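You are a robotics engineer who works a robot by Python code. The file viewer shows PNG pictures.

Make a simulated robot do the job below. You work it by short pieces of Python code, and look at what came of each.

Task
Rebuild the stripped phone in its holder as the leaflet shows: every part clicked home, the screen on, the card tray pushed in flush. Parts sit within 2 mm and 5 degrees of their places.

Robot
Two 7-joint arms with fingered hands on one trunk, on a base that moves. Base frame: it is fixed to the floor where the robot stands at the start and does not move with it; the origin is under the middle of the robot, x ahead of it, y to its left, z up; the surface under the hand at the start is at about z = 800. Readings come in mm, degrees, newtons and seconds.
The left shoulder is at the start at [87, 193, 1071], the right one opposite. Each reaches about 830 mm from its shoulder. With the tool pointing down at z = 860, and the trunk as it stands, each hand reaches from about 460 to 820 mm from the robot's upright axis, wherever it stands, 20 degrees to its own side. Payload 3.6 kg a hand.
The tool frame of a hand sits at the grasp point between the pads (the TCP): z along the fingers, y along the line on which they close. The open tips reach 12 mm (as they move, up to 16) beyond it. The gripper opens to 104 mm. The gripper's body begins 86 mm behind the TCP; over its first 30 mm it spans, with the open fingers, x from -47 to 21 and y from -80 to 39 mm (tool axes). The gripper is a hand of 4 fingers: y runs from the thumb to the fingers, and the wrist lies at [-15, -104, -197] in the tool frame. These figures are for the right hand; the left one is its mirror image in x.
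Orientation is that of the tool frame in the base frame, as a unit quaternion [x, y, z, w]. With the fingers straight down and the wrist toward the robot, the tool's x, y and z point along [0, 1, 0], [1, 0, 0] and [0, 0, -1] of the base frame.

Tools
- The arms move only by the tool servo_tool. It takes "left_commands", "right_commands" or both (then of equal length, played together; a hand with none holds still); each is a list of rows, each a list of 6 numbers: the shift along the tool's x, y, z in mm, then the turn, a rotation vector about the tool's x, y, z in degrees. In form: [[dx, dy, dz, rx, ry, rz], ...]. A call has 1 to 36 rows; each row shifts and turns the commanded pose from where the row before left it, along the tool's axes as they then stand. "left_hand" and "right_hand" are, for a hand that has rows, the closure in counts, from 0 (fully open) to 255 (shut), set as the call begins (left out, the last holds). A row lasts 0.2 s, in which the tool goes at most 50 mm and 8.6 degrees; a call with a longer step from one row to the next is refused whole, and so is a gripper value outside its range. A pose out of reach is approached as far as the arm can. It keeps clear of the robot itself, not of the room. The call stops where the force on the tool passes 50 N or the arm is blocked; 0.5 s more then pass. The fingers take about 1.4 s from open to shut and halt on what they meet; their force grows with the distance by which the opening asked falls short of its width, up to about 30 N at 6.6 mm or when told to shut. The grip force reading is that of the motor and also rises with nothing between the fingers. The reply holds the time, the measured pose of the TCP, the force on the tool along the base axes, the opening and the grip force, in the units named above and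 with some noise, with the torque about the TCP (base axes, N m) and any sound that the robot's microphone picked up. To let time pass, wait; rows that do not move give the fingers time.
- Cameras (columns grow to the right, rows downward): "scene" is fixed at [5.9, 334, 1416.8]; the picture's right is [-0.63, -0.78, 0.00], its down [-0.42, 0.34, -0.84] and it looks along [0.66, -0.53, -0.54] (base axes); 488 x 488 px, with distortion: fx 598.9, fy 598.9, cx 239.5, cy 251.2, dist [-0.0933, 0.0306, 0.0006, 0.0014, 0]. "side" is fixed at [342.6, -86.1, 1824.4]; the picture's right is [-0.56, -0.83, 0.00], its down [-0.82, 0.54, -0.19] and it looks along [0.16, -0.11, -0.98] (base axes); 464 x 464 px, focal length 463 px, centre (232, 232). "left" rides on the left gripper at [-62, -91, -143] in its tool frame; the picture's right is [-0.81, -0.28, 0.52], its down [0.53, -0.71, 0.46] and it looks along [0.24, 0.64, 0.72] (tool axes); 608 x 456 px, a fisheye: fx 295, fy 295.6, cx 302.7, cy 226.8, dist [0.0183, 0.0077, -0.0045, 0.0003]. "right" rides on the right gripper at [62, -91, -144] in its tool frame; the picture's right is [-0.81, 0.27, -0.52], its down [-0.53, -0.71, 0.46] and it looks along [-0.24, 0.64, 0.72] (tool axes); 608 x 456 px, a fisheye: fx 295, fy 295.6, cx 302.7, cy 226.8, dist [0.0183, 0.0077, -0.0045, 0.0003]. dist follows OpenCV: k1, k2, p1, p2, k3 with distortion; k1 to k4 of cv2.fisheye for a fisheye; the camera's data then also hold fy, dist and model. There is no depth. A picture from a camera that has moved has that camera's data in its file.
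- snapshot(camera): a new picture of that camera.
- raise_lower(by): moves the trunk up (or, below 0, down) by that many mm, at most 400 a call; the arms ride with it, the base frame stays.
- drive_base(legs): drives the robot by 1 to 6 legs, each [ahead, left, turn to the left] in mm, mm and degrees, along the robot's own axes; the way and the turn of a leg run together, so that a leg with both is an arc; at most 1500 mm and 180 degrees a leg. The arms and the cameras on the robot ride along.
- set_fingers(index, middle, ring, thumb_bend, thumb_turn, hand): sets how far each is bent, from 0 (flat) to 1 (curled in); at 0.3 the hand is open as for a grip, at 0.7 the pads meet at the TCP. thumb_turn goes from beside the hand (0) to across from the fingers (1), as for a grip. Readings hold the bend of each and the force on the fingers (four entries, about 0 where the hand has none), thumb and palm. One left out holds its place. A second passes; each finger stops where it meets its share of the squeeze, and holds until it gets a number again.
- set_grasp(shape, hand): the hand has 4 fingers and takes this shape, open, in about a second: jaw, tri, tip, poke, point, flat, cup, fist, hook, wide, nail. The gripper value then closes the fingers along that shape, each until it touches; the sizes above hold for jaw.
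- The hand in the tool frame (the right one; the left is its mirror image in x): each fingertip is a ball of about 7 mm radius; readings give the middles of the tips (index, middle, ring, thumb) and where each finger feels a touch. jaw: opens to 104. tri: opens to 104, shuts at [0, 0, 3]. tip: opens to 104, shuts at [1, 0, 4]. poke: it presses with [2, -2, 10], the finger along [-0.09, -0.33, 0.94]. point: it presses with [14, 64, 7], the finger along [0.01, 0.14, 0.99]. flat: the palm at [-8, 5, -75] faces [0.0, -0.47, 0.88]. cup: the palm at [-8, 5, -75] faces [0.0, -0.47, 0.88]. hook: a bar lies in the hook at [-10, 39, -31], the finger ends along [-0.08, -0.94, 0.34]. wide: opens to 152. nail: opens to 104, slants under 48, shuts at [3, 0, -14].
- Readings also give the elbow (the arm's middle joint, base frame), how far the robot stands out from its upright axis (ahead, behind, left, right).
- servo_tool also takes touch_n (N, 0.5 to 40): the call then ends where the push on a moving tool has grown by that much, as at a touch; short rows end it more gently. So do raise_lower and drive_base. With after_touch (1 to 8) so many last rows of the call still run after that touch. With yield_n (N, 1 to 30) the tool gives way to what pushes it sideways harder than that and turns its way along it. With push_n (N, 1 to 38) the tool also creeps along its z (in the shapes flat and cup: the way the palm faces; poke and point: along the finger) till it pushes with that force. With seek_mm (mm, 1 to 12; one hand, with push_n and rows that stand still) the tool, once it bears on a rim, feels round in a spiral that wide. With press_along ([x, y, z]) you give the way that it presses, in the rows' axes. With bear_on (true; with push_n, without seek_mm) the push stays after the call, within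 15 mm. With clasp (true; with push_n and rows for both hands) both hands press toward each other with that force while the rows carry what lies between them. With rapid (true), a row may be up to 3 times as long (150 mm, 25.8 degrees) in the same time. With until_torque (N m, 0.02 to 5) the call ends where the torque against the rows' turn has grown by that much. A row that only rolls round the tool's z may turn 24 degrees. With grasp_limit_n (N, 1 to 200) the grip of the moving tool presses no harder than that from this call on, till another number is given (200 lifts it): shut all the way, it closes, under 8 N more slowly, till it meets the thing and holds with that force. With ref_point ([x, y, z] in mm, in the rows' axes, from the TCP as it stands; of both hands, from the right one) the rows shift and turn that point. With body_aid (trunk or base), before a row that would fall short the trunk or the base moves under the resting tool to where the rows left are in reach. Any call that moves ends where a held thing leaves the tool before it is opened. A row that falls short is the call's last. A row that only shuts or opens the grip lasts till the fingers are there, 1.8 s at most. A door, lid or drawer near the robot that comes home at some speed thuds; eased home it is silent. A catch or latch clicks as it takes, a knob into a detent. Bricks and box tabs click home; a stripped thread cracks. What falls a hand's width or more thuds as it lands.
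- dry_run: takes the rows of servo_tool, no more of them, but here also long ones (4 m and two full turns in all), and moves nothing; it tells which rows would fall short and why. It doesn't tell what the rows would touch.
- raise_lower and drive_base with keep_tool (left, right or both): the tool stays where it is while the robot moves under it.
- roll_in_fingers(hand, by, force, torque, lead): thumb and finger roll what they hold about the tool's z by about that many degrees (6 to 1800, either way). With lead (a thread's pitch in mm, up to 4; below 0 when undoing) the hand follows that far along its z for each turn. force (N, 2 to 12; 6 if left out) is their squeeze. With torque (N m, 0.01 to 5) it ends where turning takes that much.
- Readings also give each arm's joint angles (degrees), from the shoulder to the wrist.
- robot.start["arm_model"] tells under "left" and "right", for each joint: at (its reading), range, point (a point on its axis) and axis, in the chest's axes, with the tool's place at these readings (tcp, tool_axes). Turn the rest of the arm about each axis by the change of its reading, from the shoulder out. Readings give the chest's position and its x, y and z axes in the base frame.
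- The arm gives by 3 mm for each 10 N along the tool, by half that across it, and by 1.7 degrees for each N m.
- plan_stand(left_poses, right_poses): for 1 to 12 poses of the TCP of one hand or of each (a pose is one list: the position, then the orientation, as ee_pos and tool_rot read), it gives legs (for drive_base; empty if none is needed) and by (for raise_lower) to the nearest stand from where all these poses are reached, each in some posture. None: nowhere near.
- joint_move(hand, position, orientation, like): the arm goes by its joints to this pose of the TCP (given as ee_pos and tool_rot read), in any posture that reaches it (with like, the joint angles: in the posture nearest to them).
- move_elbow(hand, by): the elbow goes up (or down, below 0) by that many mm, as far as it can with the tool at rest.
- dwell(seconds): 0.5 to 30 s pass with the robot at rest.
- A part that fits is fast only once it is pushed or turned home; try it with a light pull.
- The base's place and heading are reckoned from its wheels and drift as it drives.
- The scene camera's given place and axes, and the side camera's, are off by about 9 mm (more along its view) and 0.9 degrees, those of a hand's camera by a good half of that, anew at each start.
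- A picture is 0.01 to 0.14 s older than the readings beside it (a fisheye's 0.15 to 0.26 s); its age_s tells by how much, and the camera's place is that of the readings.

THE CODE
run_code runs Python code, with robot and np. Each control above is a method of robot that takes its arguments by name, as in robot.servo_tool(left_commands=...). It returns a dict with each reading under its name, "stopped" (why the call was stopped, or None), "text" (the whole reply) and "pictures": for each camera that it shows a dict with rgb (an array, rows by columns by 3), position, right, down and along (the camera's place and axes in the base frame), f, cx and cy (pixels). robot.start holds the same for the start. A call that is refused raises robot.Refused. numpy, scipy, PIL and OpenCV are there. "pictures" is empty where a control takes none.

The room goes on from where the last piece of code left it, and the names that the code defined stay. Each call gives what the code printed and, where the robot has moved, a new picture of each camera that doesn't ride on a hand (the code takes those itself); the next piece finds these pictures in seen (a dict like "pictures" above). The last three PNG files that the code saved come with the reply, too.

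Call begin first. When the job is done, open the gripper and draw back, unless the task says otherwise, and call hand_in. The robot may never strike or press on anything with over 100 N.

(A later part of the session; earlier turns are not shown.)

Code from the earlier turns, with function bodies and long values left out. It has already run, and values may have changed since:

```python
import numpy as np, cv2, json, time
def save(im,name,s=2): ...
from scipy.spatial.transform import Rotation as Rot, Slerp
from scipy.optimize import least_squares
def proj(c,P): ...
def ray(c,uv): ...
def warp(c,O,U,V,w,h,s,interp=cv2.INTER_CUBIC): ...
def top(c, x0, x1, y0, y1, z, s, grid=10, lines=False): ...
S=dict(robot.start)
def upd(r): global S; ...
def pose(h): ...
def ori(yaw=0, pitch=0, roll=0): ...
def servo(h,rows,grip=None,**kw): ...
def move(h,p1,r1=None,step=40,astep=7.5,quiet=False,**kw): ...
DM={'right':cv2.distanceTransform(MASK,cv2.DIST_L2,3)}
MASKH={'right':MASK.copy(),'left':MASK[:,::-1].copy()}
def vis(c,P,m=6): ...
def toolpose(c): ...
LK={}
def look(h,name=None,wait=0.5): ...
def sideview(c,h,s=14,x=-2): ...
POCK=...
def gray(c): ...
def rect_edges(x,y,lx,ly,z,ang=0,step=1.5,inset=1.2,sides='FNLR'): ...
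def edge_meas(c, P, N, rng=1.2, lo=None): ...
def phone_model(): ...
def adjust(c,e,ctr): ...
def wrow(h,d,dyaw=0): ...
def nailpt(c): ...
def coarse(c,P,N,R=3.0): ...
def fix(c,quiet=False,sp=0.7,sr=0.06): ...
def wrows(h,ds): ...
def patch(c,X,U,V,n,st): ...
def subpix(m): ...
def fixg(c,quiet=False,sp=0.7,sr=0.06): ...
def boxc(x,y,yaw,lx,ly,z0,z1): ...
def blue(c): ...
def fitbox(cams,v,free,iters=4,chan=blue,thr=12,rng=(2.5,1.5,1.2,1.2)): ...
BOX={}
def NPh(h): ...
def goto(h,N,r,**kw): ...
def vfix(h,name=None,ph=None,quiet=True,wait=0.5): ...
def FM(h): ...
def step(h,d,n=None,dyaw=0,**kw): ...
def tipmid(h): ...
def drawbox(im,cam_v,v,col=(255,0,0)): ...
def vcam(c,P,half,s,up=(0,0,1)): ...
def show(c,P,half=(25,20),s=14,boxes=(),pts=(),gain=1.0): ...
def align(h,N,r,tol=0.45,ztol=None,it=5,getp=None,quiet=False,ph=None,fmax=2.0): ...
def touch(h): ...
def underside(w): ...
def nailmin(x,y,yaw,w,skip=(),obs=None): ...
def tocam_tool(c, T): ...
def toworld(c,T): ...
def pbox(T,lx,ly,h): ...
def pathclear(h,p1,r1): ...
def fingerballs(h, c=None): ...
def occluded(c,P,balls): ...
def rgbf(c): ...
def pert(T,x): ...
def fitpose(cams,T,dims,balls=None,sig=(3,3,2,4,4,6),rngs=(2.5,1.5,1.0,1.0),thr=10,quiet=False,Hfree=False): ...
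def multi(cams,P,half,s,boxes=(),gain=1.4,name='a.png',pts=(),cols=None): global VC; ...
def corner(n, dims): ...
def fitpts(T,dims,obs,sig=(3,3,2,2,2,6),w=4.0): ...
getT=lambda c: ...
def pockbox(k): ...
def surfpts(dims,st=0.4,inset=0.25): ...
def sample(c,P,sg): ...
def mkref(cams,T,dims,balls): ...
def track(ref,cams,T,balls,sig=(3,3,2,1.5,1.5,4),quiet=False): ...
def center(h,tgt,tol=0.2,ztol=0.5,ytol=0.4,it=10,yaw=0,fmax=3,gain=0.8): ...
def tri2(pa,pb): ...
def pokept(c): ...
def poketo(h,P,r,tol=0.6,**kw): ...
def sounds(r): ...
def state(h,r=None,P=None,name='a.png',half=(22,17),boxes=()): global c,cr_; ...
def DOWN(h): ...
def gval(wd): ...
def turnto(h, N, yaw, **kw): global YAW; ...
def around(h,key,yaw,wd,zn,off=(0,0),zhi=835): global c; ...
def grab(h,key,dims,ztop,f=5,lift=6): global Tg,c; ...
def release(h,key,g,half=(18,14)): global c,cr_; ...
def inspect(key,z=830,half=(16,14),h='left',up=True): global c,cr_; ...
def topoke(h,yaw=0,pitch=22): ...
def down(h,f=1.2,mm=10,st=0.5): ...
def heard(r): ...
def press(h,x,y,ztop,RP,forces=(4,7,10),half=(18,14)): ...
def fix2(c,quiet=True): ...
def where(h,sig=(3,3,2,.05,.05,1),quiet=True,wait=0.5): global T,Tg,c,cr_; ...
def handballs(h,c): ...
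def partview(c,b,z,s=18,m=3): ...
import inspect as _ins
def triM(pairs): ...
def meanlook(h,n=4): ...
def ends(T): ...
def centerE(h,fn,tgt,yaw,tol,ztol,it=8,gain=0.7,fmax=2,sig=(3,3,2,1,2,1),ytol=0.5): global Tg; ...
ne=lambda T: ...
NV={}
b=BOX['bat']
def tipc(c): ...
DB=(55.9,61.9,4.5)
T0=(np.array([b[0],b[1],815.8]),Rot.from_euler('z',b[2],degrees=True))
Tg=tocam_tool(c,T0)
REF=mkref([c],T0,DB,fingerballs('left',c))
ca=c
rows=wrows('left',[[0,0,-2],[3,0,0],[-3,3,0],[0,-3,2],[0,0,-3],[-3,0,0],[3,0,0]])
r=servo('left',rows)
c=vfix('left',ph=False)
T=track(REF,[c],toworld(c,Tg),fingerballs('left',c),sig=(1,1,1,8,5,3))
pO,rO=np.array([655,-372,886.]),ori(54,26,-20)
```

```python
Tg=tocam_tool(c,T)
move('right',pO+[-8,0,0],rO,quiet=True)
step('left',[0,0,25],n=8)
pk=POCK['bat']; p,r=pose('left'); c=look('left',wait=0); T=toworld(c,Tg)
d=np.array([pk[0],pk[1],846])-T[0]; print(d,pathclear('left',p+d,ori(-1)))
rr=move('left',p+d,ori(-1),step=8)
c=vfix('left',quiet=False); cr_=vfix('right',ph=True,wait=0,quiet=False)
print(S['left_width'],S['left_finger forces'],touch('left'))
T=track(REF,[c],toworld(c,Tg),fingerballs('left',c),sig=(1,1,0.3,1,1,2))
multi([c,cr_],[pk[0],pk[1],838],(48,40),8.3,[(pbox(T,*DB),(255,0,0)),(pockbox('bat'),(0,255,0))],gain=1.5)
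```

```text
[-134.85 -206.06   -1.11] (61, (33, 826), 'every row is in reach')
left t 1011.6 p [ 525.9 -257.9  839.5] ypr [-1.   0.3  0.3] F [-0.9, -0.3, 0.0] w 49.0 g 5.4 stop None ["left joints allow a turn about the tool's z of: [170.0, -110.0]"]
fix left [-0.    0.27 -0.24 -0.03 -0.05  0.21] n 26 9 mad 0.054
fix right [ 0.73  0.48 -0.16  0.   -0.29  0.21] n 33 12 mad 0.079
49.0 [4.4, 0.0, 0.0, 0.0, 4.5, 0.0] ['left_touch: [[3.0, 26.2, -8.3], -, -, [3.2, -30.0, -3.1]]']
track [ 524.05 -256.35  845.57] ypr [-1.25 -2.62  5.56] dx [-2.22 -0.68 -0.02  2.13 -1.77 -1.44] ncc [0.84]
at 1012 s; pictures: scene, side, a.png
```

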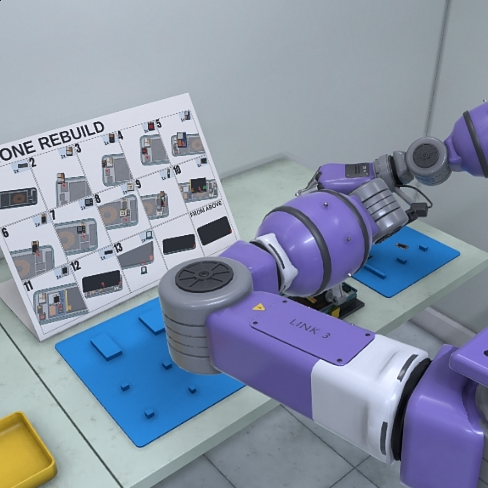

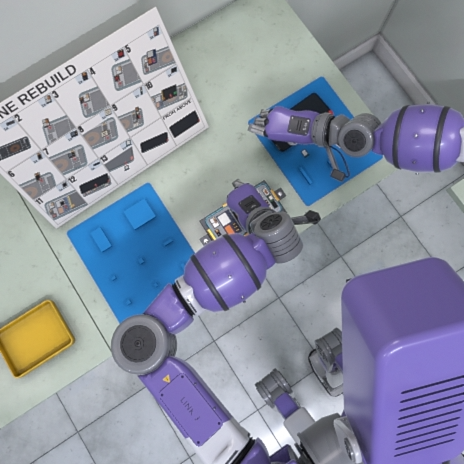

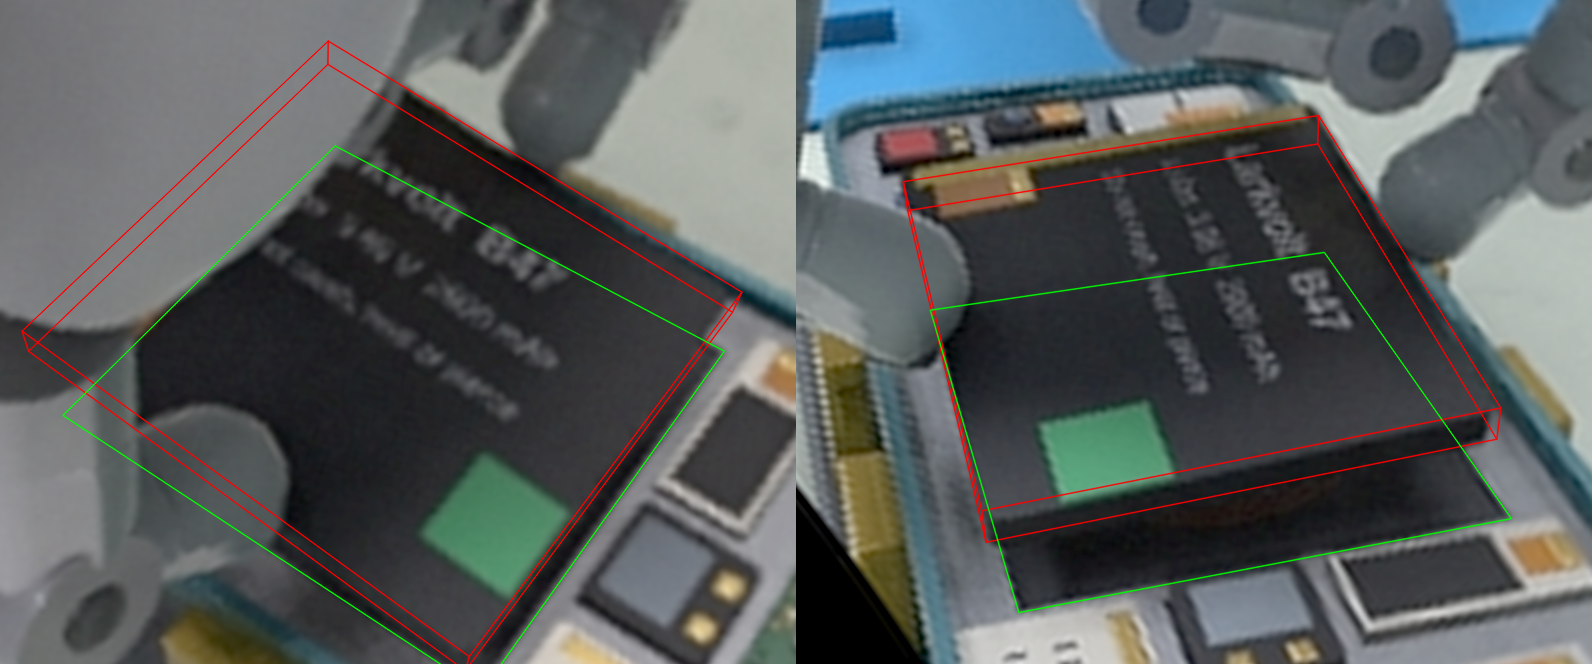

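```python
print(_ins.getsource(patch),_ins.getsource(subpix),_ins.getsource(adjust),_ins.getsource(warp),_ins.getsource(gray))
rA=LK['after_chg']; rB_=fix(NV[100][0],quiet=False); rA=fix(rA,quiet=False)
print(rA['position'],rB_['position'])
save(np.vstack([top(x,485,568,-328,-158,829.5,9) for x in (rA,rB_)]),'a.png',1)
```

```text
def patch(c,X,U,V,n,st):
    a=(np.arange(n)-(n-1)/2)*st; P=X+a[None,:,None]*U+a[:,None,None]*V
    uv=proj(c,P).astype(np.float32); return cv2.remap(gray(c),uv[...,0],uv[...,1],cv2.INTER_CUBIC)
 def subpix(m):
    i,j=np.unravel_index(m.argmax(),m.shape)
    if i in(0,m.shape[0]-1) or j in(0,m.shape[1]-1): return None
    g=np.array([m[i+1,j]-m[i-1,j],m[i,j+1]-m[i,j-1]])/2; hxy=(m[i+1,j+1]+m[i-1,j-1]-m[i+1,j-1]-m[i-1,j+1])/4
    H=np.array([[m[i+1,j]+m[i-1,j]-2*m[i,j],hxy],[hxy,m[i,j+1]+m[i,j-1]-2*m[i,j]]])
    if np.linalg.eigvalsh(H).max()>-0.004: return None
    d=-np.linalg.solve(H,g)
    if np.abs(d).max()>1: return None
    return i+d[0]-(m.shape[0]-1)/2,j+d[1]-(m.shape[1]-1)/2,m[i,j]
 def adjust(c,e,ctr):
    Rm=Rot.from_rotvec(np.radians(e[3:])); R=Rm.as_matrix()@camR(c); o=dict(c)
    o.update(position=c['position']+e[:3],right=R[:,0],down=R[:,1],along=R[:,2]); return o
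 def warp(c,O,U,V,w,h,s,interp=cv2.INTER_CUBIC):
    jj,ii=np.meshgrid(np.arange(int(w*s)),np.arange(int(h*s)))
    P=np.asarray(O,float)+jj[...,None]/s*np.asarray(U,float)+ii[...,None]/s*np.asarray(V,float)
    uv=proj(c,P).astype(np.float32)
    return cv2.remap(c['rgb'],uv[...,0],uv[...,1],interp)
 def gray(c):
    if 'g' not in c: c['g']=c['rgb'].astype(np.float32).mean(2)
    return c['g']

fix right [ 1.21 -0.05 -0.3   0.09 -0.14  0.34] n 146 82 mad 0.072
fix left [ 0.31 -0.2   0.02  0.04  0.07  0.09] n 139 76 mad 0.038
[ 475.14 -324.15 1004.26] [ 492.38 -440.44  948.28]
at 1012 s; pictures: a.png
```

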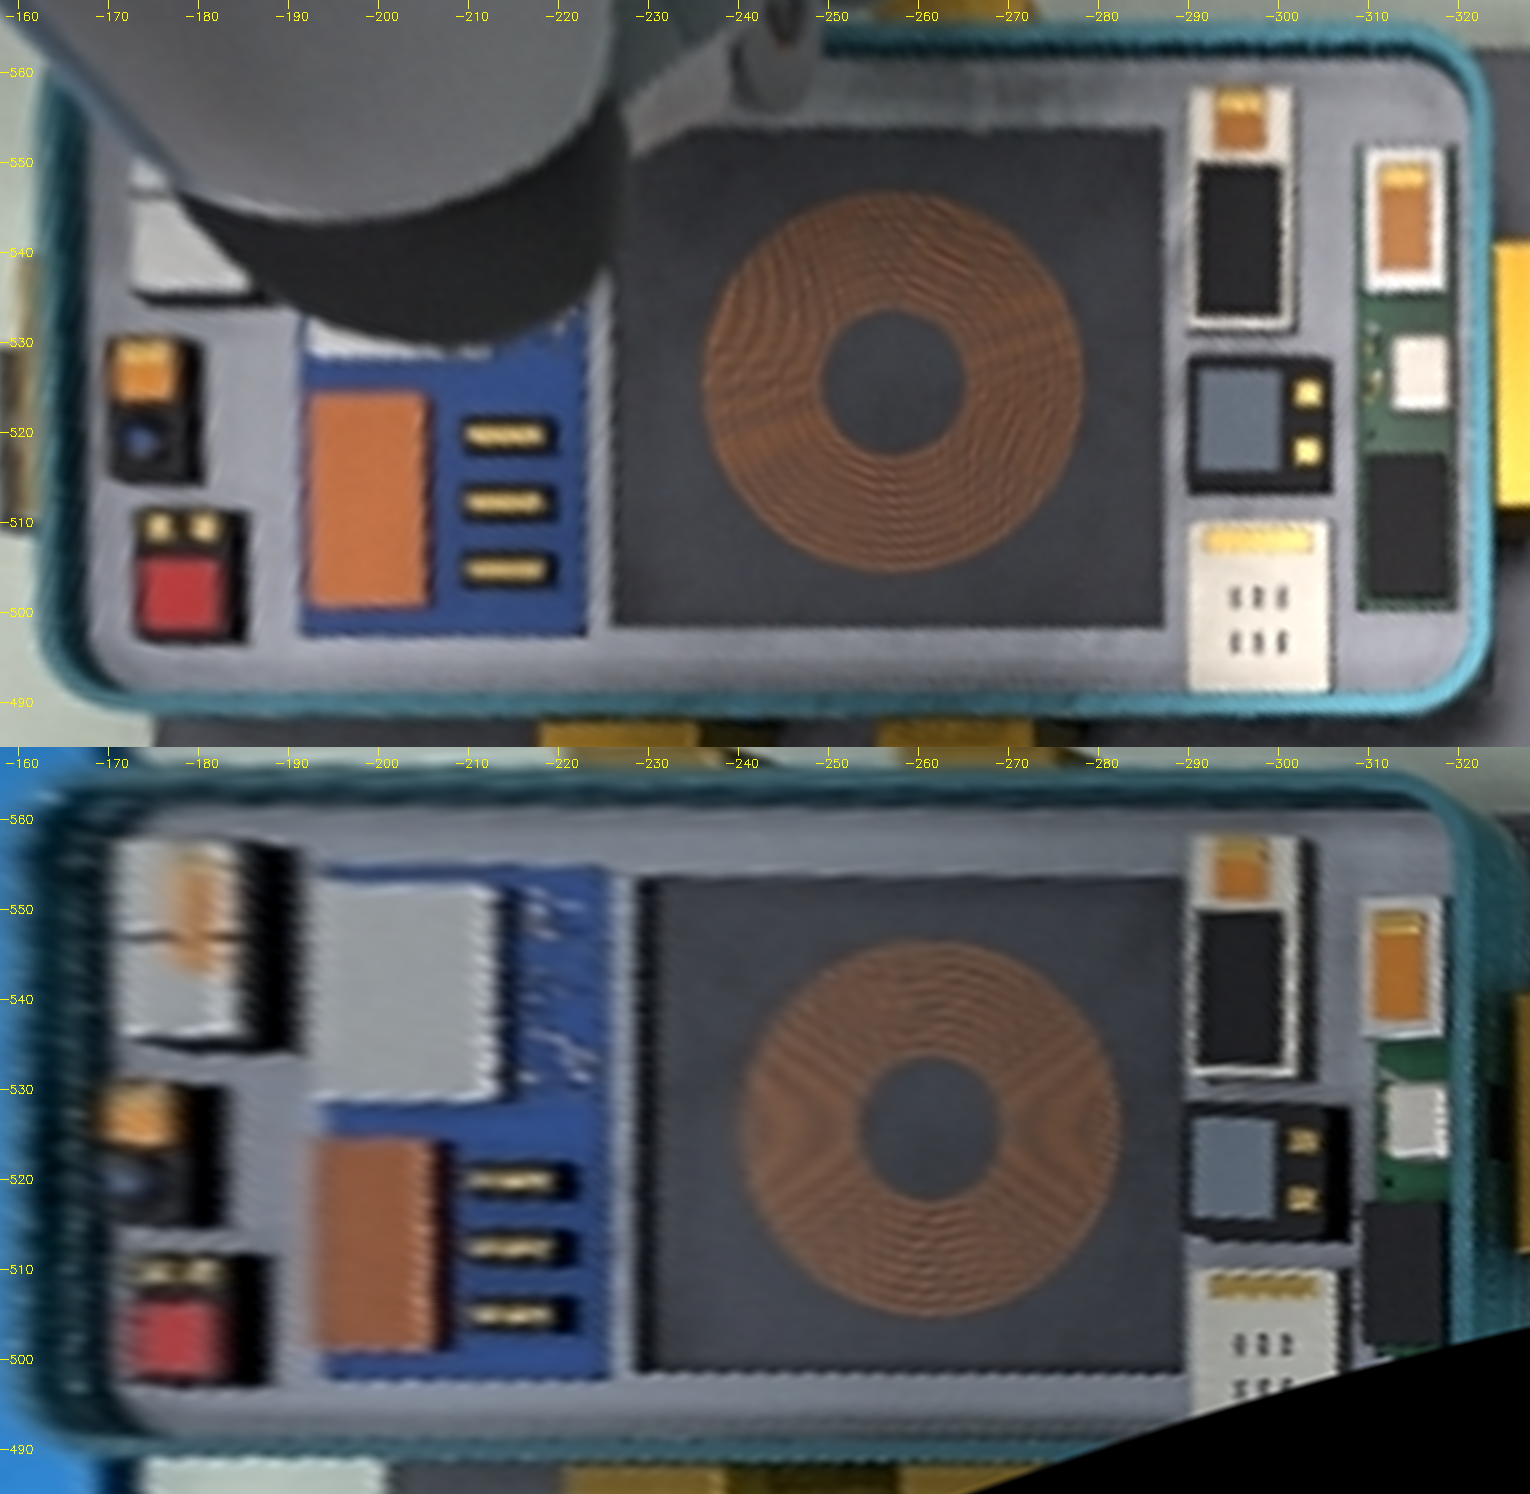

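```python
PL={'spk':[521.1,-298.2,829.9,6.6,6.8],'spkc':[521.1,-303.2,829.9,5.6,2.3],'sims':[499.2,-297.7,828.8,5.2,4.6],'simg':[507.6,-297.7,828.8,2.4,7],
'moto':[553.5,-295.7,829.6,4.8,4.6],'motn':[535,-295.7,829.6,3.2,5.7],'chgo':[544,-314.1,829.8,7.6,4.2],'usb':[526.8,-315.4,829.6,5.0,3.6],
'ear':[503.6,-178.2,829.7,6.5,5],'fcam':[523,-174.2,829.8,7,4],'conn':[512.5,-213.8,828.7,10,5.5],'mbo':[512.6,-199,829.2,13,7.5],'shld':[533,-208,829.4,6,6],'rcam':[546,-179.8,830,10,6]}
def cpatch(c,x,y,z,hx,hy,st=0.35,m=0):
    a=np.arange(-int(hx/st)-m,int(hx/st)+m+1)*st; b=np.arange(-int(hy/st)-m,int(hy/st)+m+1)*st
    P=np.stack(np.broadcast_arrays(x+a[:,None],y+b[None,:],z),-1); uv=proj(c,P).astype(np.float32)
    if 'sq' not in c: c['sq']=np.sqrt(c['rgb'].astype(np.float32))
    return cv2.remap(c['sq'],uv[...,0],uv[...,1],cv2.INTER_CUBIC)
def subp(m):
    i,j=np.unravel_index(m.argmax(),m.shape)
    if i in(0,m.shape[0]-1) or j in(0,m.shape[1]-1): return None
    di=(m[i+1,j]-m[i-1,j])/2/(2*m[i,j]-m[i+1,j]-m[i-1,j]+1e-9); dj=(m[i,j+1]-m[i,j-1])/2/(2*m[i,j]-m[i,j+1]-m[i,j-1]+1e-9)
    return np.array([i+di-(m.shape[0]-1)/2,j+dj-(m.shape[1]-1)/2]),m[i,j]
def lmshift(c,ref,L,m=9):
    s=subp(cv2.matchTemplate(cpatch(c,*L,m=m),cpatch(ref,*L),cv2.TM_CCOEFF_NORMED))
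    return None if s is None else (s[0]*0.35,s[1])
def lmvis(c,L): return vis(c,[[L[0]+a*L[3],L[1]+b*L[4],L[2]] for a in(-1,1) for b in(-1,1)],3)
for k,L in PL.items():
    if lmvis(rA,L) and lmvis(rB_,L):
        s=lmshift(rB_,rA,L); X=np.array(L[:3])
        dA=rA['position']-X; dB=rB_['position']-X; g=dA[:2]/dA[2]-dB[:2]/dB[2]
        if s: dz=s[0]@g/(g@g); print(k,s[0],round(s[1],2),'z',round(L[2]+dz,2),'res',s[0]-g*dz)
        else: print(k,None)
```

```text
spk [-0.09  0.18] 0.91 z 830.07 res [-0.08 -0.  ]
spkc [-0.09  0.13] 0.94 z 830.03 res [-0.09 -0.  ]
simg [-0.26 -0.37] 0.73 z 828.46 res [-0.28 -0.02]
moto [-0.07 -0.4 ] 0.95 z 829.22 res [-0.04  0.  ]
motn [-0.23 -0.22] 0.96 z 829.39 res [-0.22  0.  ]
chgo [-0.29  0.14] 0.91 z 829.92 res [-0.29  0.01]
usb [-0.13  0.14] 0.89 z 829.74 res [-0.13 -0.  ]
ear [0.36 0.13] 0.91 z 829.78 res [0.37 0.02]
fcam [0.35 0.12] 0.91 z 829.88 res [0.36 0.  ]
conn [0.18 0.42] 0.91 z 829.02 res [0.19 0.01]
mbo [ 0.18 -0.91] 0.84 z 828.5 res [0.15 0.01]
at 1012 s; pictures: none, as the robot has not moved
```

```python
for k,z in dict(spk=830.0,spkc=830.0,moto=829.3,motn=829.4,chgo=829.9,usb=829.7,ear=829.8,fcam=829.9,conn=828.9,mbo=828.6,simg=828.7).items(): PL[k][2]=z
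PREF=[rA]; LMOFF=set()
def fixp(c,quiet=True,sp=0.7,sr=0.15,refs=None,thr=0.8):
    o=c; e=np.full(6,1e-3)
    for it in range(2):
        Xs=[];uvs=[];names=[]
        for k,L in PL.items():
            if k in LMOFF or not lmvis(o,L): continue
            X=np.array(L[:3]); d=o['position']-X; d/=np.linalg.norm(d)
            rs=[r for r in (refs or PREF) if lmvis(r,L) and k not in r.get('bad',())]
            if not rs: continue
            ref=max(rs,key=lambda r:d@(r['position']-X)/np.linalg.norm(r['position']-X))
            s=lmshift(o,ref,L,m=10 if it==0 else 4)
            if s is None or s[1]<thr: continue
            Xs.append(X); uvs.append(proj(o,X+np.r_[s[0],0])); names.append(k)
        if len(Xs)<2:
            print('fixp failed',names); return o
        Xs=np.array(Xs);uvs=np.array(uvs)
        def f(e,sc):
            r=(onz3(adjust(c,e,None),uvs,Xs[:,2])-Xs[:,:2]).ravel()/sc
            return np.r_[np.sign(r)*np.sqrt(np.log1p(r*r))*sc/0.12,e[:3]/sp,e[3:]/sr]
        for sc in(1,0.2): e=least_squares(f,e,args=(sc,),x_scale=[1,1,1,.2,.2,.2]).x
        o=adjust(c,e,None)
    o['tp'],o['tr']=toolpose(o)
    if not quiet: print('fixp',c['cam'],e,names,'res',np.abs(onz3(o,uvs,Xs[:,2])-Xs[:,:2]).max(1))
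    return o
def onz3(c,uv,z):
    d=ray(c,uv); t=(z-c['position'][2])/d[:,2]; return (c['position']+d*t[:,None])[:,:2]
rB2=fixp(rB_,quiet=False); PREF.append(rB2)
def vfix(h,name=None,ph=None,quiet=True,wait=0.5):
    c=look(h,wait=wait)
    if ph is None: ph=np.linalg.norm(nailpt(c)[:2]-[527,-243])<130
    c=fixp(c,quiet) if ph else fixg(c,quiet)
    if name: LK[name]=c
    return c
c=vfix('left',quiet=False,wait=0); cr_=vfix('right',ph=True,wait=0,quiet=False)
T=toworld(c,Tg)
multi([c,cr_],[pk[0],pk[1]-8,840],(42,36),9.5,[(pbox(T,*DB),(255,0,0))],gain=1.7)
save(partview(LK['bat_top'],BOX['bat'],815.8,s=12),'b.png',1)
```

```text
fixp right [ 0.41 -0.32  0.21 -0.02 -0.03  0.17] ['spk', 'spkc', 'moto', 'motn', 'chgo', 'usb', 'ear', 'fcam', 'conn', 'mbo'] res [0.01 0.03 0.09 0.11 0.1  0.02 0.07 0.07 0.13 0.24]
fixp left [ 0.18  0.12 -0.12 -0.01 -0.01  0.23] ['spk', 'spkc', 'sims', 'simg', 'moto', 'motn', 'chgo', 'usb'] res [0.06 0.06 0.14 0.06 0.31 0.13 0.11 0.05]
fixp right [ 1.22 -0.16  0.39 -0.02 -0.16  0.38] ['spk', 'spkc', 'sims', 'simg', 'moto', 'motn', 'chgo', 'usb', 'ear', 'fcam'] res [0.12 0.09 0.09 0.29 0.03 0.04 0.02 0.04 0.05 0.17]
at 1012 s; pictures: a.png, b.png
```

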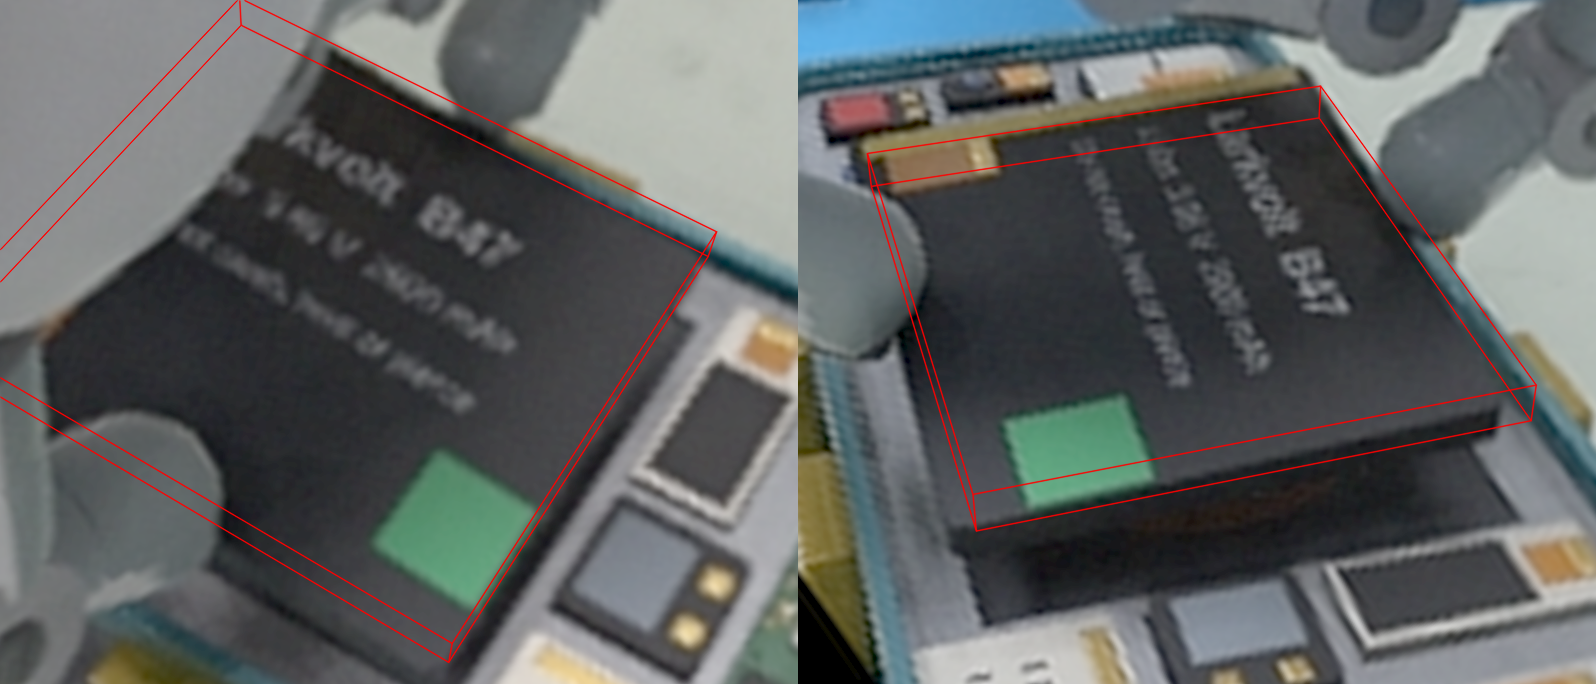

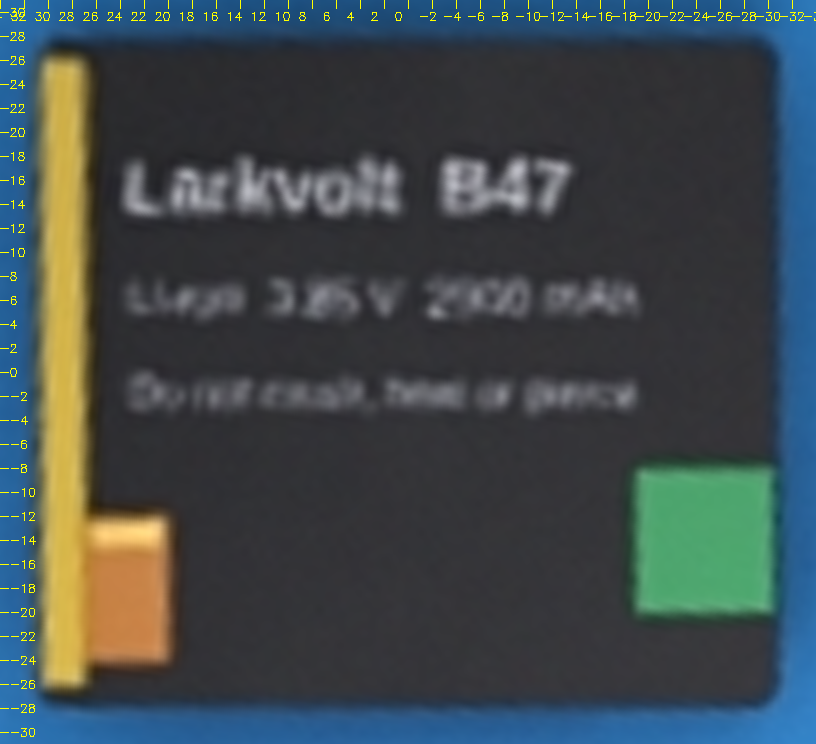

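```python
obs=[([-8,-19,0],(442,449)),([-20,-19,0],(373,543)),([-8,-30.5,0],(536,507)),([-20,-30.5,0],(471,611)),([17.3,-13.5,0],(522,243)),
([-8,-19,0],(1125,395)),([-20,-19,0],(1003,418)),([-8,-30.5,0],(1155,481)),([-20,-30.5,0],(1027,508)),([-12,20,0.2],(999,174)),([-24,20,0.2],(886,192)),([17.3,-13.5,0],(1350,308))]
T1=fitpts(T,DB,obs,sig=(3,3,3,5,5,5),w=2)
Tb=(np.array([b[0],b[1],815.8]),Rot.from_euler('z',b[2],degrees=True))
g=np.array([[x,y,0] for x in np.arange(-26,26.1,0.7) for y in np.arange(-29.5,25.1,0.7)])
def batref(cams,T):
    return {x['cam']:(g[~occluded(x,T[0]+T[1].apply(g),fingerballs('left',c))&MASKH[x['cam']][tuple(np.clip(proj(x,T[0]+T[1].apply(g)).round().astype(int),0,[607,455])[:,::-1].T)]],LK['bat_top'],Tb) for x in cams}
REFB=batref([c,cr_],T1)
T2=track(REFB,[c,cr_],T1,fingerballs('left',c),sig=(1,1,1,2,2,2))
multi([c,cr_],[pk[0],pk[1]-8,840],(42,36),9.5,[(pbox(T2,*DB),(255,0,0))],gain=1.7)
print(nailpt(c),tocam_tool(c,T2)[0],S['left_fingertips'])
def bends(T): return T[0]+T[1].apply([[a*28,b_*31,-4.5] for a,b_ in((-1,-1),(1,-1),(-1,1),(1,1))])
print(bends(T2))
```

```text
fit [ 523.67 -256.24  846.21] ypr [-0.25 -3.56  8.35] res px [-4.  1. -0.  2.  2.  5.  5. -1. -4.  0. -2.  0.  1.  4. -0. -4.  3. -3.  0. -3.  7. -0. -3. -0.]
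track [ 523.67 -256.24  846.21] ypr [-0.24 -3.56  8.35] dx [ 0.   -0.    0.   -0.    0.    0.02] ncc [-0.94, -0.07]
[ 525.94 -258.97  845.82] [ 0.09 -2.31 -6.7 ] [[-2.4, 30.5, -13.2], [9.1, -2.6, -57.1], [24.5, -4.9, -63.5], [-1.5, -34.3, -12.3]]
[[ 496.16 -286.14  835.53]
 [ 552.05 -286.37  839.01]
 [ 495.85 -224.8   844.52]
 [ 551.74 -225.03  848.  ]]
at 1012 s; pictures: a.png
```

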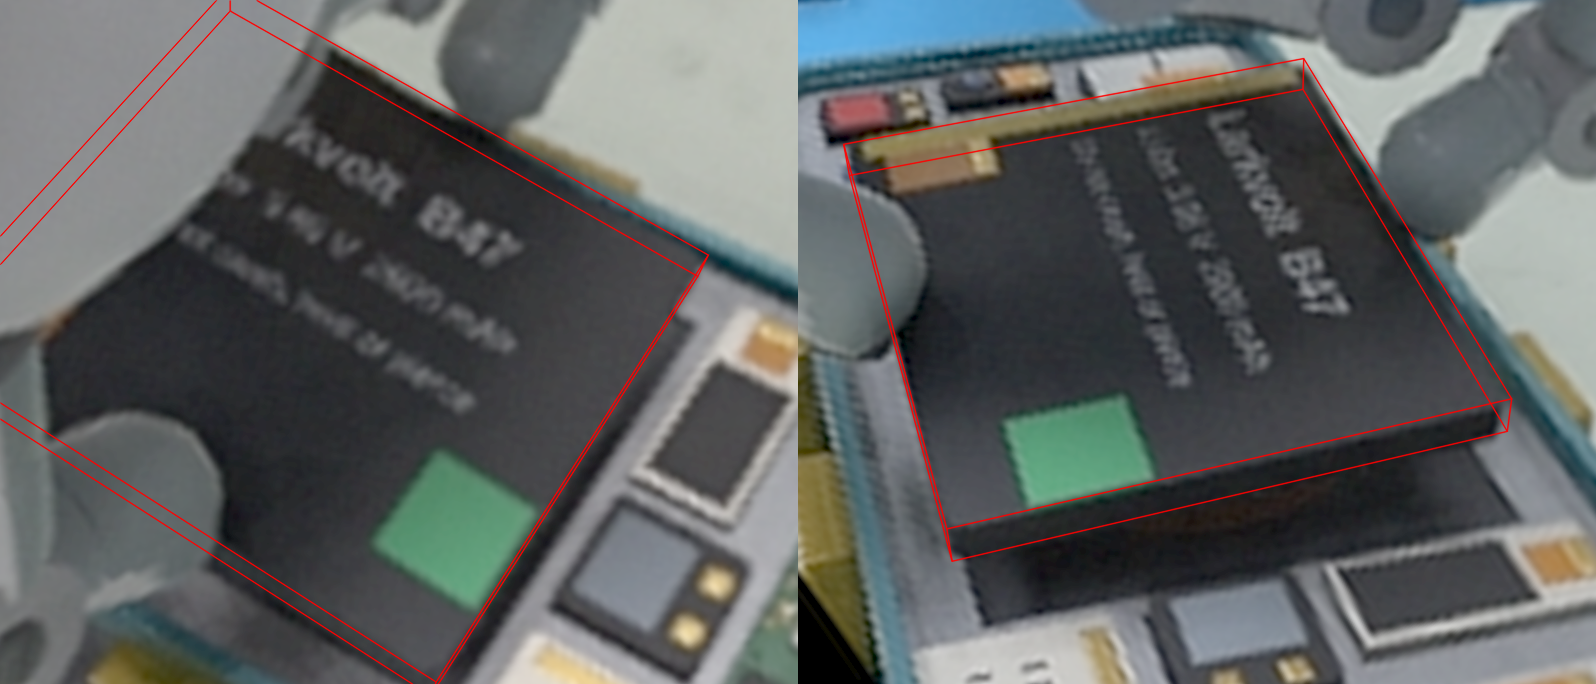

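```python
GB=g.copy()
def maskok(x,P):
    uv=proj(x,P); u=np.clip(uv.round().astype(int),0,[607,455]); return (DM[x['cam']][u[:,1],u[:,0]]>3)
def batref(cams,T):
    P=T[0]+T[1].apply(GB)
    return {x['cam']:(GB[~occluded(x,P,fingerballs('left',c))&maskok(x,P)],LK['bat_top'],Tb) for x in cams}
REFB=batref([c,cr_],T1); print({k:len(v[0]) for k,v in REFB.items()})
T2=track(REFB,[c,cr_],T1,fingerballs('left',c),sig=(1,1,1,2,2,2))
multi([c,cr_],[pk[0],pk[1]-8,840],(42,36),9.5,[(pbox(T2,*DB),(255,0,0))],gain=1.7)
print(bends(T2))
```

```text
{'left': 1867, 'right': 5661}
track [ 523.68 -256.38  846.09] ypr [-0.23 -2.33  8.5 ] dx [ 0.01 -0.14 -0.12  0.15  1.23  0.03] ncc [0.96, 0.92]
[[ 495.95 -286.26  835.92]
 [ 551.9  -286.48  838.2 ]
 [ 495.82 -224.94  845.08]
 [ 551.78 -225.16  847.36]]
at 1012 s; pictures: a.png
```

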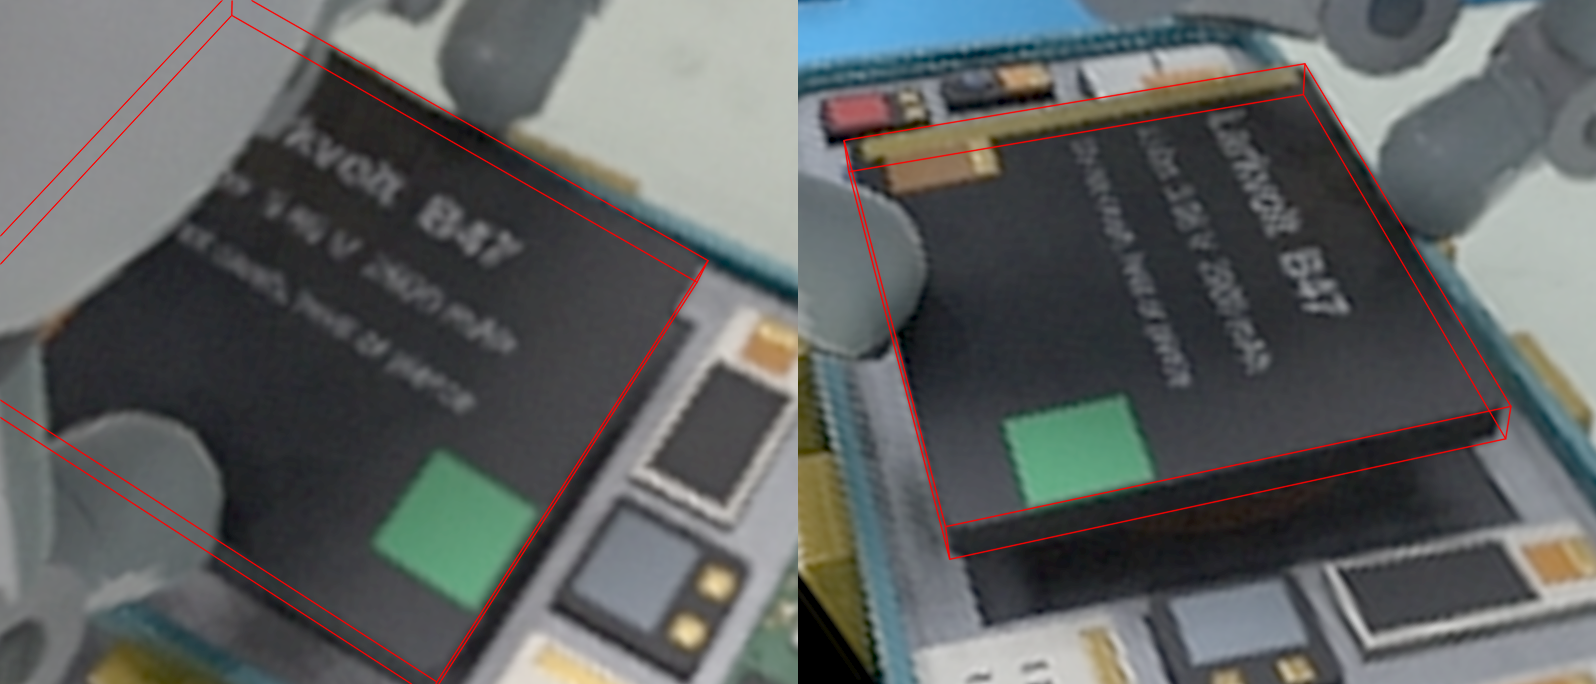

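```python
REF=REFB; Tg=tocam_tool(c,T2); T=T2
def rowto(h,c,P,e,rv):
    # tool row that shifts point P by e and turns about it by world rotvec rv (deg)
    Rw=Rot.from_rotvec(np.radians(rv)); p1=P+e+Rw.apply(c['tp']-P)
    return np.r_[c['tr'].inv().apply(p1-c['tp']),c['tr'].inv().apply(rv)]
def whereB():
    global Tg
    T=where('left',sig=(2,2,2,3,2,2)); Tg=tocam_tool(c,T); return T
def batgo(tgt,it=6,tol=0.25,ztol=0.5,gain=0.7,fmax=2.0,ytol=0.35):
    global T
    for i in range(it+1):
        T=whereB(); P=bends(T)[:2].mean(0); e=np.array(tgt)-P; a=T[1].as_euler('ZYX',degrees=True)
        print(i,'err',e,'ypr',a,'top',T[0][2].round(1),'w',S['left_width'],'F',FM('left'))
        if (np.abs(e[:2]).max()<tol and abs(e[2])<ztol and abs(a[0])<ytol and abs(a[1])<0.8) or i==it or np.linalg.norm(FM('left'))>fmax: break
        rv=np.array([0,-a[1]*0.7 if abs(a[1])>0.5 else 0,-a[0]*0.7 if abs(a[0])>0.2 else 0])
        row=rowto('left',c,P,e*(gain if np.linalg.norm(e)<2 else 0.9),rv); n=int(np.ceil(np.linalg.norm(row[:3])/2))
        servo('left',[[float(x)/n for x in row]]*n)
    print(bends(T))
batgo([526.7,-285.8,829.5],it=2,tol=0.5,ztol=0.8)
batgo([526.7,-285.8,828.2],it=5,tol=0.25,ztol=0.5)
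multi([c,cr_],[pk[0],pk[1]-18,830],(38,28),10.5,[(pbox(T,*DB),(255,0,0)),(pockbox('bat'),(0,255,0))],gain=1.7)
```

```text
0 err [ 2.75  0.49 -7.57] ypr [-0.28 -2.28  8.49] top 846.1 w 49.0 F [ 0.18  0.63 -0.95]
1 err [0.42 0.88 0.55] ypr [-0.33 -1.04  8.58] top 838.0 w 49.0 F [-0.32 -0.29 -0.51]
2 err [ 0.08 -0.14  0.97] ypr [-0.16  0.11  8.94] top 837.8 w 49.0 F [-0.3  -0.34 -0.38]
[[ 498.62 -285.58  828.59]
 [ 554.62 -285.74  828.47]
 [ 498.81 -224.33  838.22]
 [ 554.81 -224.49  838.11]]
0 err [ 0.19  0.01 -0.37] ypr [-0.2   0.14  8.96] top 837.8 w 49.0 F [-0.14  0.   -0.5 ]
[[ 498.51 -285.72  828.64]
 [ 554.51 -285.91  828.5 ]
 [ 498.75 -224.48  838.3 ]
 [ 554.75 -224.67  838.16]]
at 1016 s; pictures: scene, side, a.png
```

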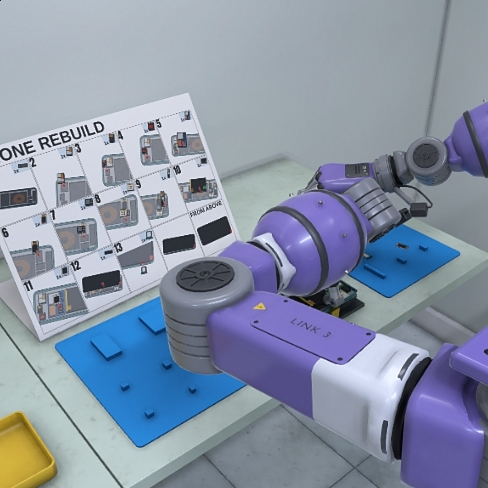

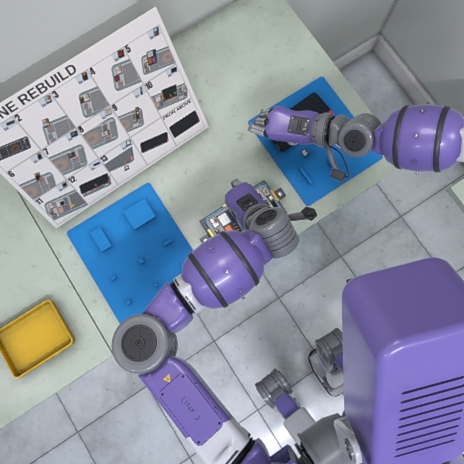

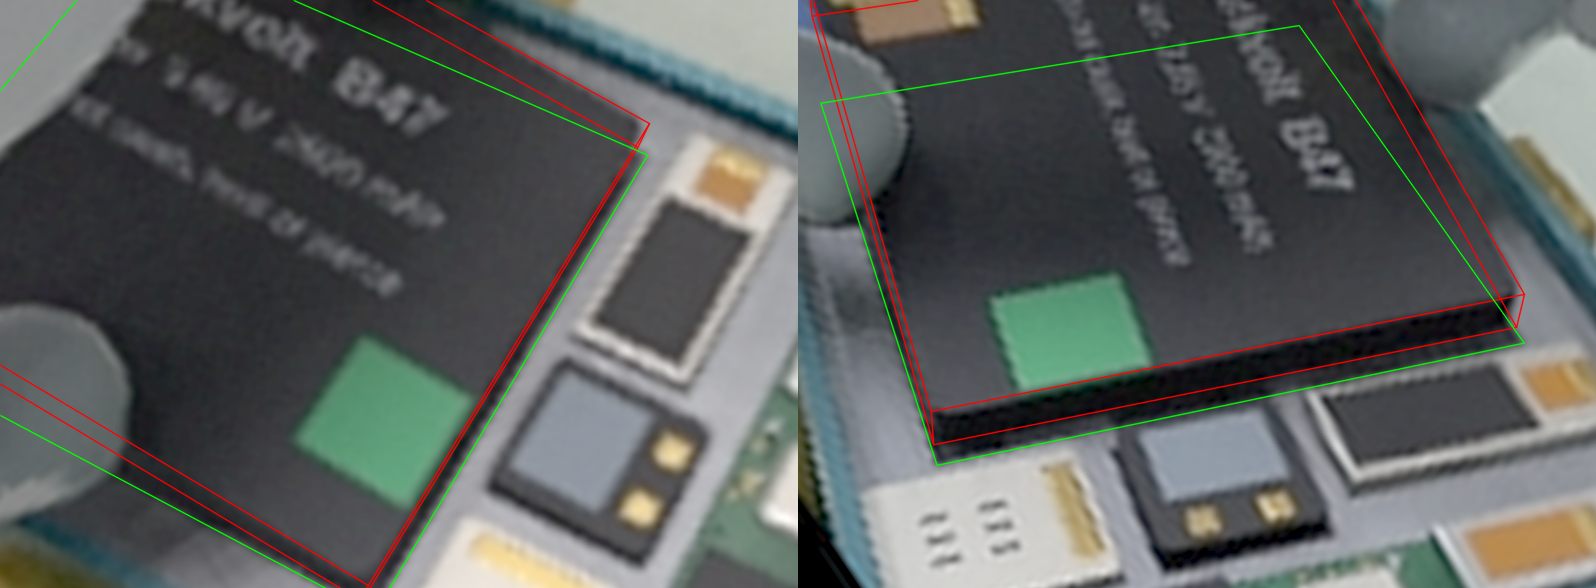

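```python
batgo([526.7,-286.0,826.4],it=5,tol=0.3,ztol=0.45,gain=0.7)
multi([c,cr_],[pk[0],pk[1]-18,830],(38,28),10.5,[(pockbox('bat'),(0,255,0))],gain=1.7)
print(S['left_finger forces'],touch('left'))
```

```text
0 err [ 0.21 -0.19 -2.12] ypr [-0.21  0.11  9.02] top 837.8 w 49.2 F [ 0.35  0.19 -0.26]
1 err [-0.76 -0.41 -2.4 ] ypr [0.47 1.16 9.12] top 838.1 w 48.6 F [ 0.47 -0.02 -0.68]
2 err [-0.07 -0.06  0.04] ypr [-0.34  0.27  8.57] top 835.4 w 48.6 F [-0.46  0.34 -0.29]
[[ 498.77 -285.77  826.49]
 [ 554.77 -286.11  826.23]
 [ 499.18 -224.47  835.73]
 [ 555.18 -224.8   835.47]]
[5.1, 0.0, 0.0, 0.1, 5.2, 0.0] ['left_touch: [[4.2, 27.0, -7.2], -, -, [2.5, -28.7, -3.9]]']
at 1018 s; pictures: scene, side, a.png
```

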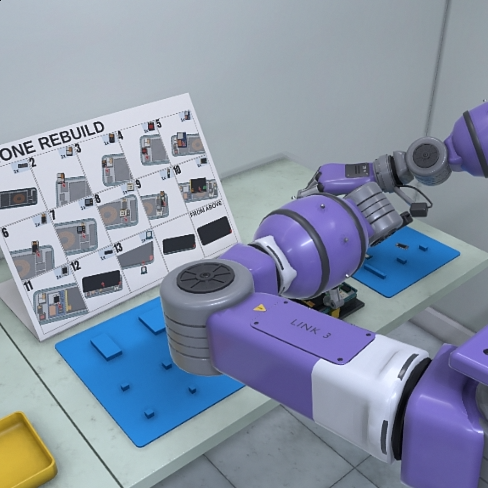

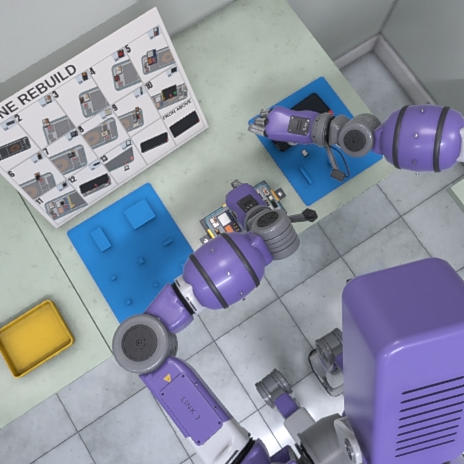

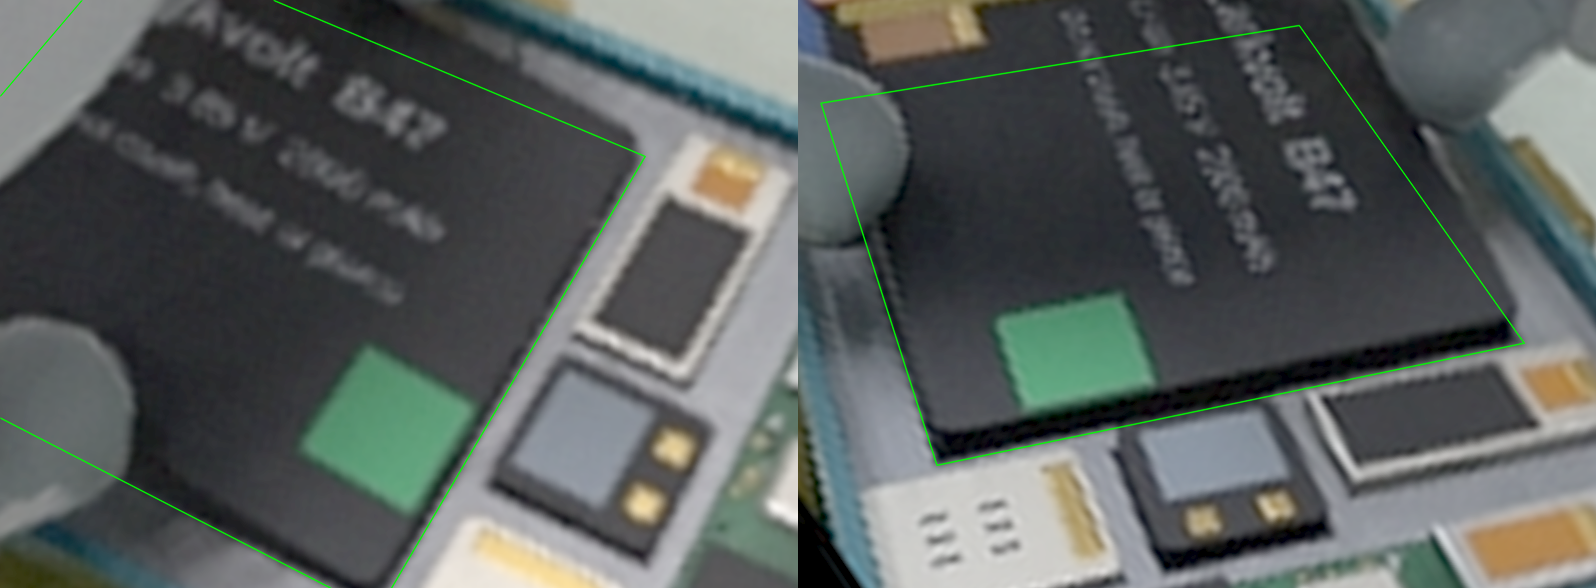

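```python
def brep():
    global T
    T=whereB(); print('ypr',T[1].as_euler('ZYX',degrees=True),'top',T[0],'w',S['left_width'],'F',FM('left'),S['left_finger forces'],touch('left')); print(bends(T))
r=step('left',[-0.1,-0.8,-1.2],n=4,dyaw=0.25,touch_n=1.5); print(r['stopped']); brep()
multi([c,cr_],[pk[0],pk[1]-18,830],(38,28),10.5,[(pockbox('bat'),(0,255,0))],gain=1.7)
```

```text
None
ypr [-0.46  0.27  4.64] top [ 526.43 -256.36  833.36] w 49.7 F [ 0.05  0.18 -0.3 ] [5.1, 0.0, 0.0, 0.0, 5.3, 0.0] ['left_touch: [[3.3, 27.5, -7.0], -, -, [3.4, -28.2, -4.9]]']
[[ 498.15 -286.67  826.5 ]
 [ 554.15 -287.12  826.23]
 [ 498.67 -224.88  831.51]
 [ 554.67 -225.33  831.24]]
at 1020 s; pictures: scene, side, a.png
```

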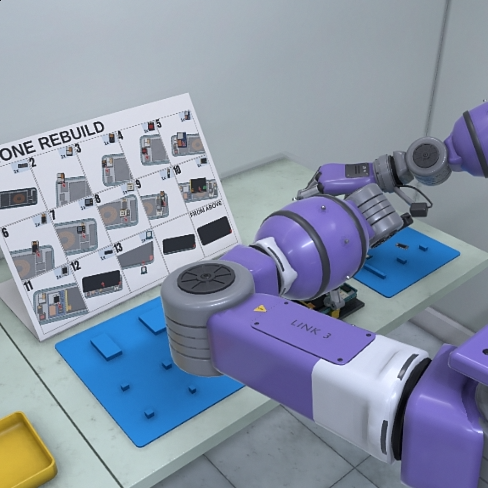

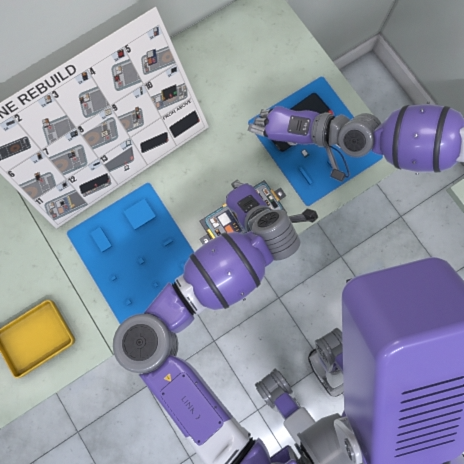

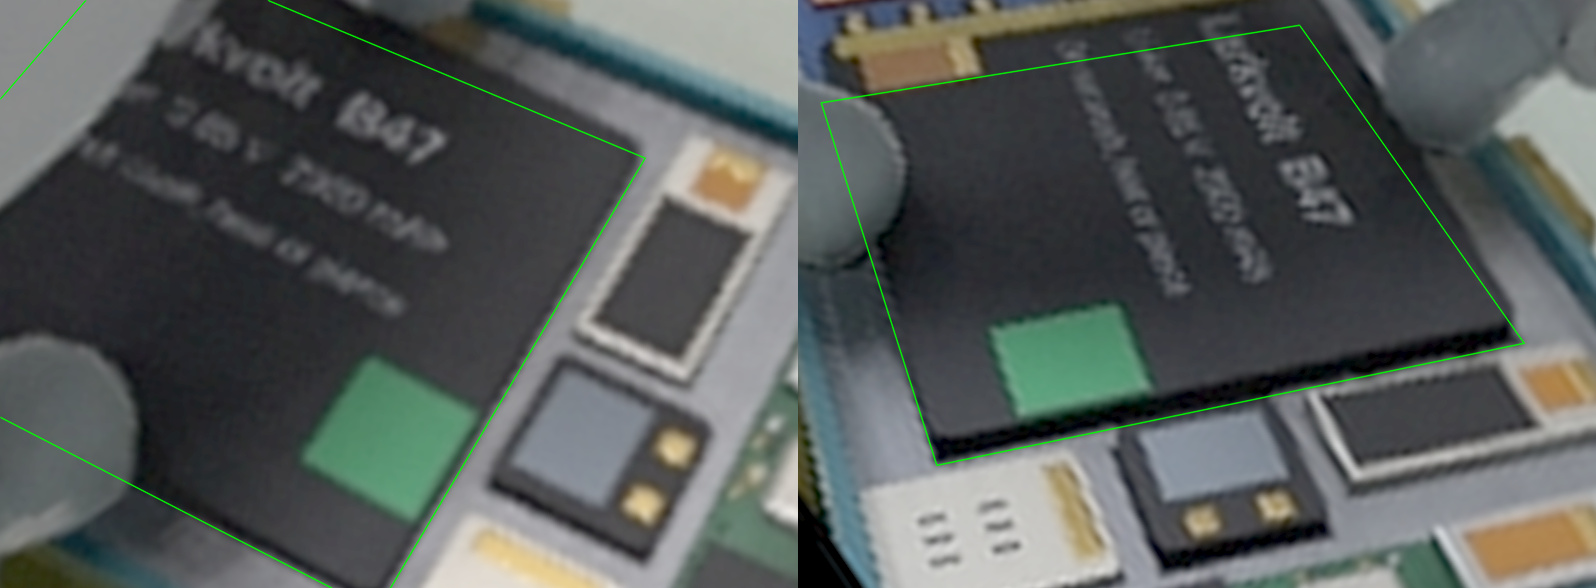

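```python
r=step('left',[0.2,0,-1.5],n=5,dyaw=0.3,touch_n=1.2); print(r['stopped']); brep()
multi([c,cr_],[pk[0],pk[1]-5,830],(42,34),9.5,[(pockbox('bat'),(0,255,0))],gain=1.7)
```

```text
stopped in row 4 (left hand): the force on the tool changed by as much as was asked; the commanded pose now lies on the row's line, as far along as the tool got
ypr [-0.39  0.58  3.29] top [ 526.53 -256.24  832.56] w 48.5 F [ 0.14 -0.04  0.43] [4.7, 0.0, 0.0, 0.0, 5.7, 0.0] ['left_touch: [[4.6, 27.9, -7.8], -, -, [2.3, -30.9, -5.1]]']
[[ 498.26 -286.74  826.57]
 [ 554.25 -287.12  826.  ]
 [ 498.71 -224.85  830.13]
 [ 554.71 -225.23  829.56]]
at 1022 s; pictures: scene, side, a.png
```

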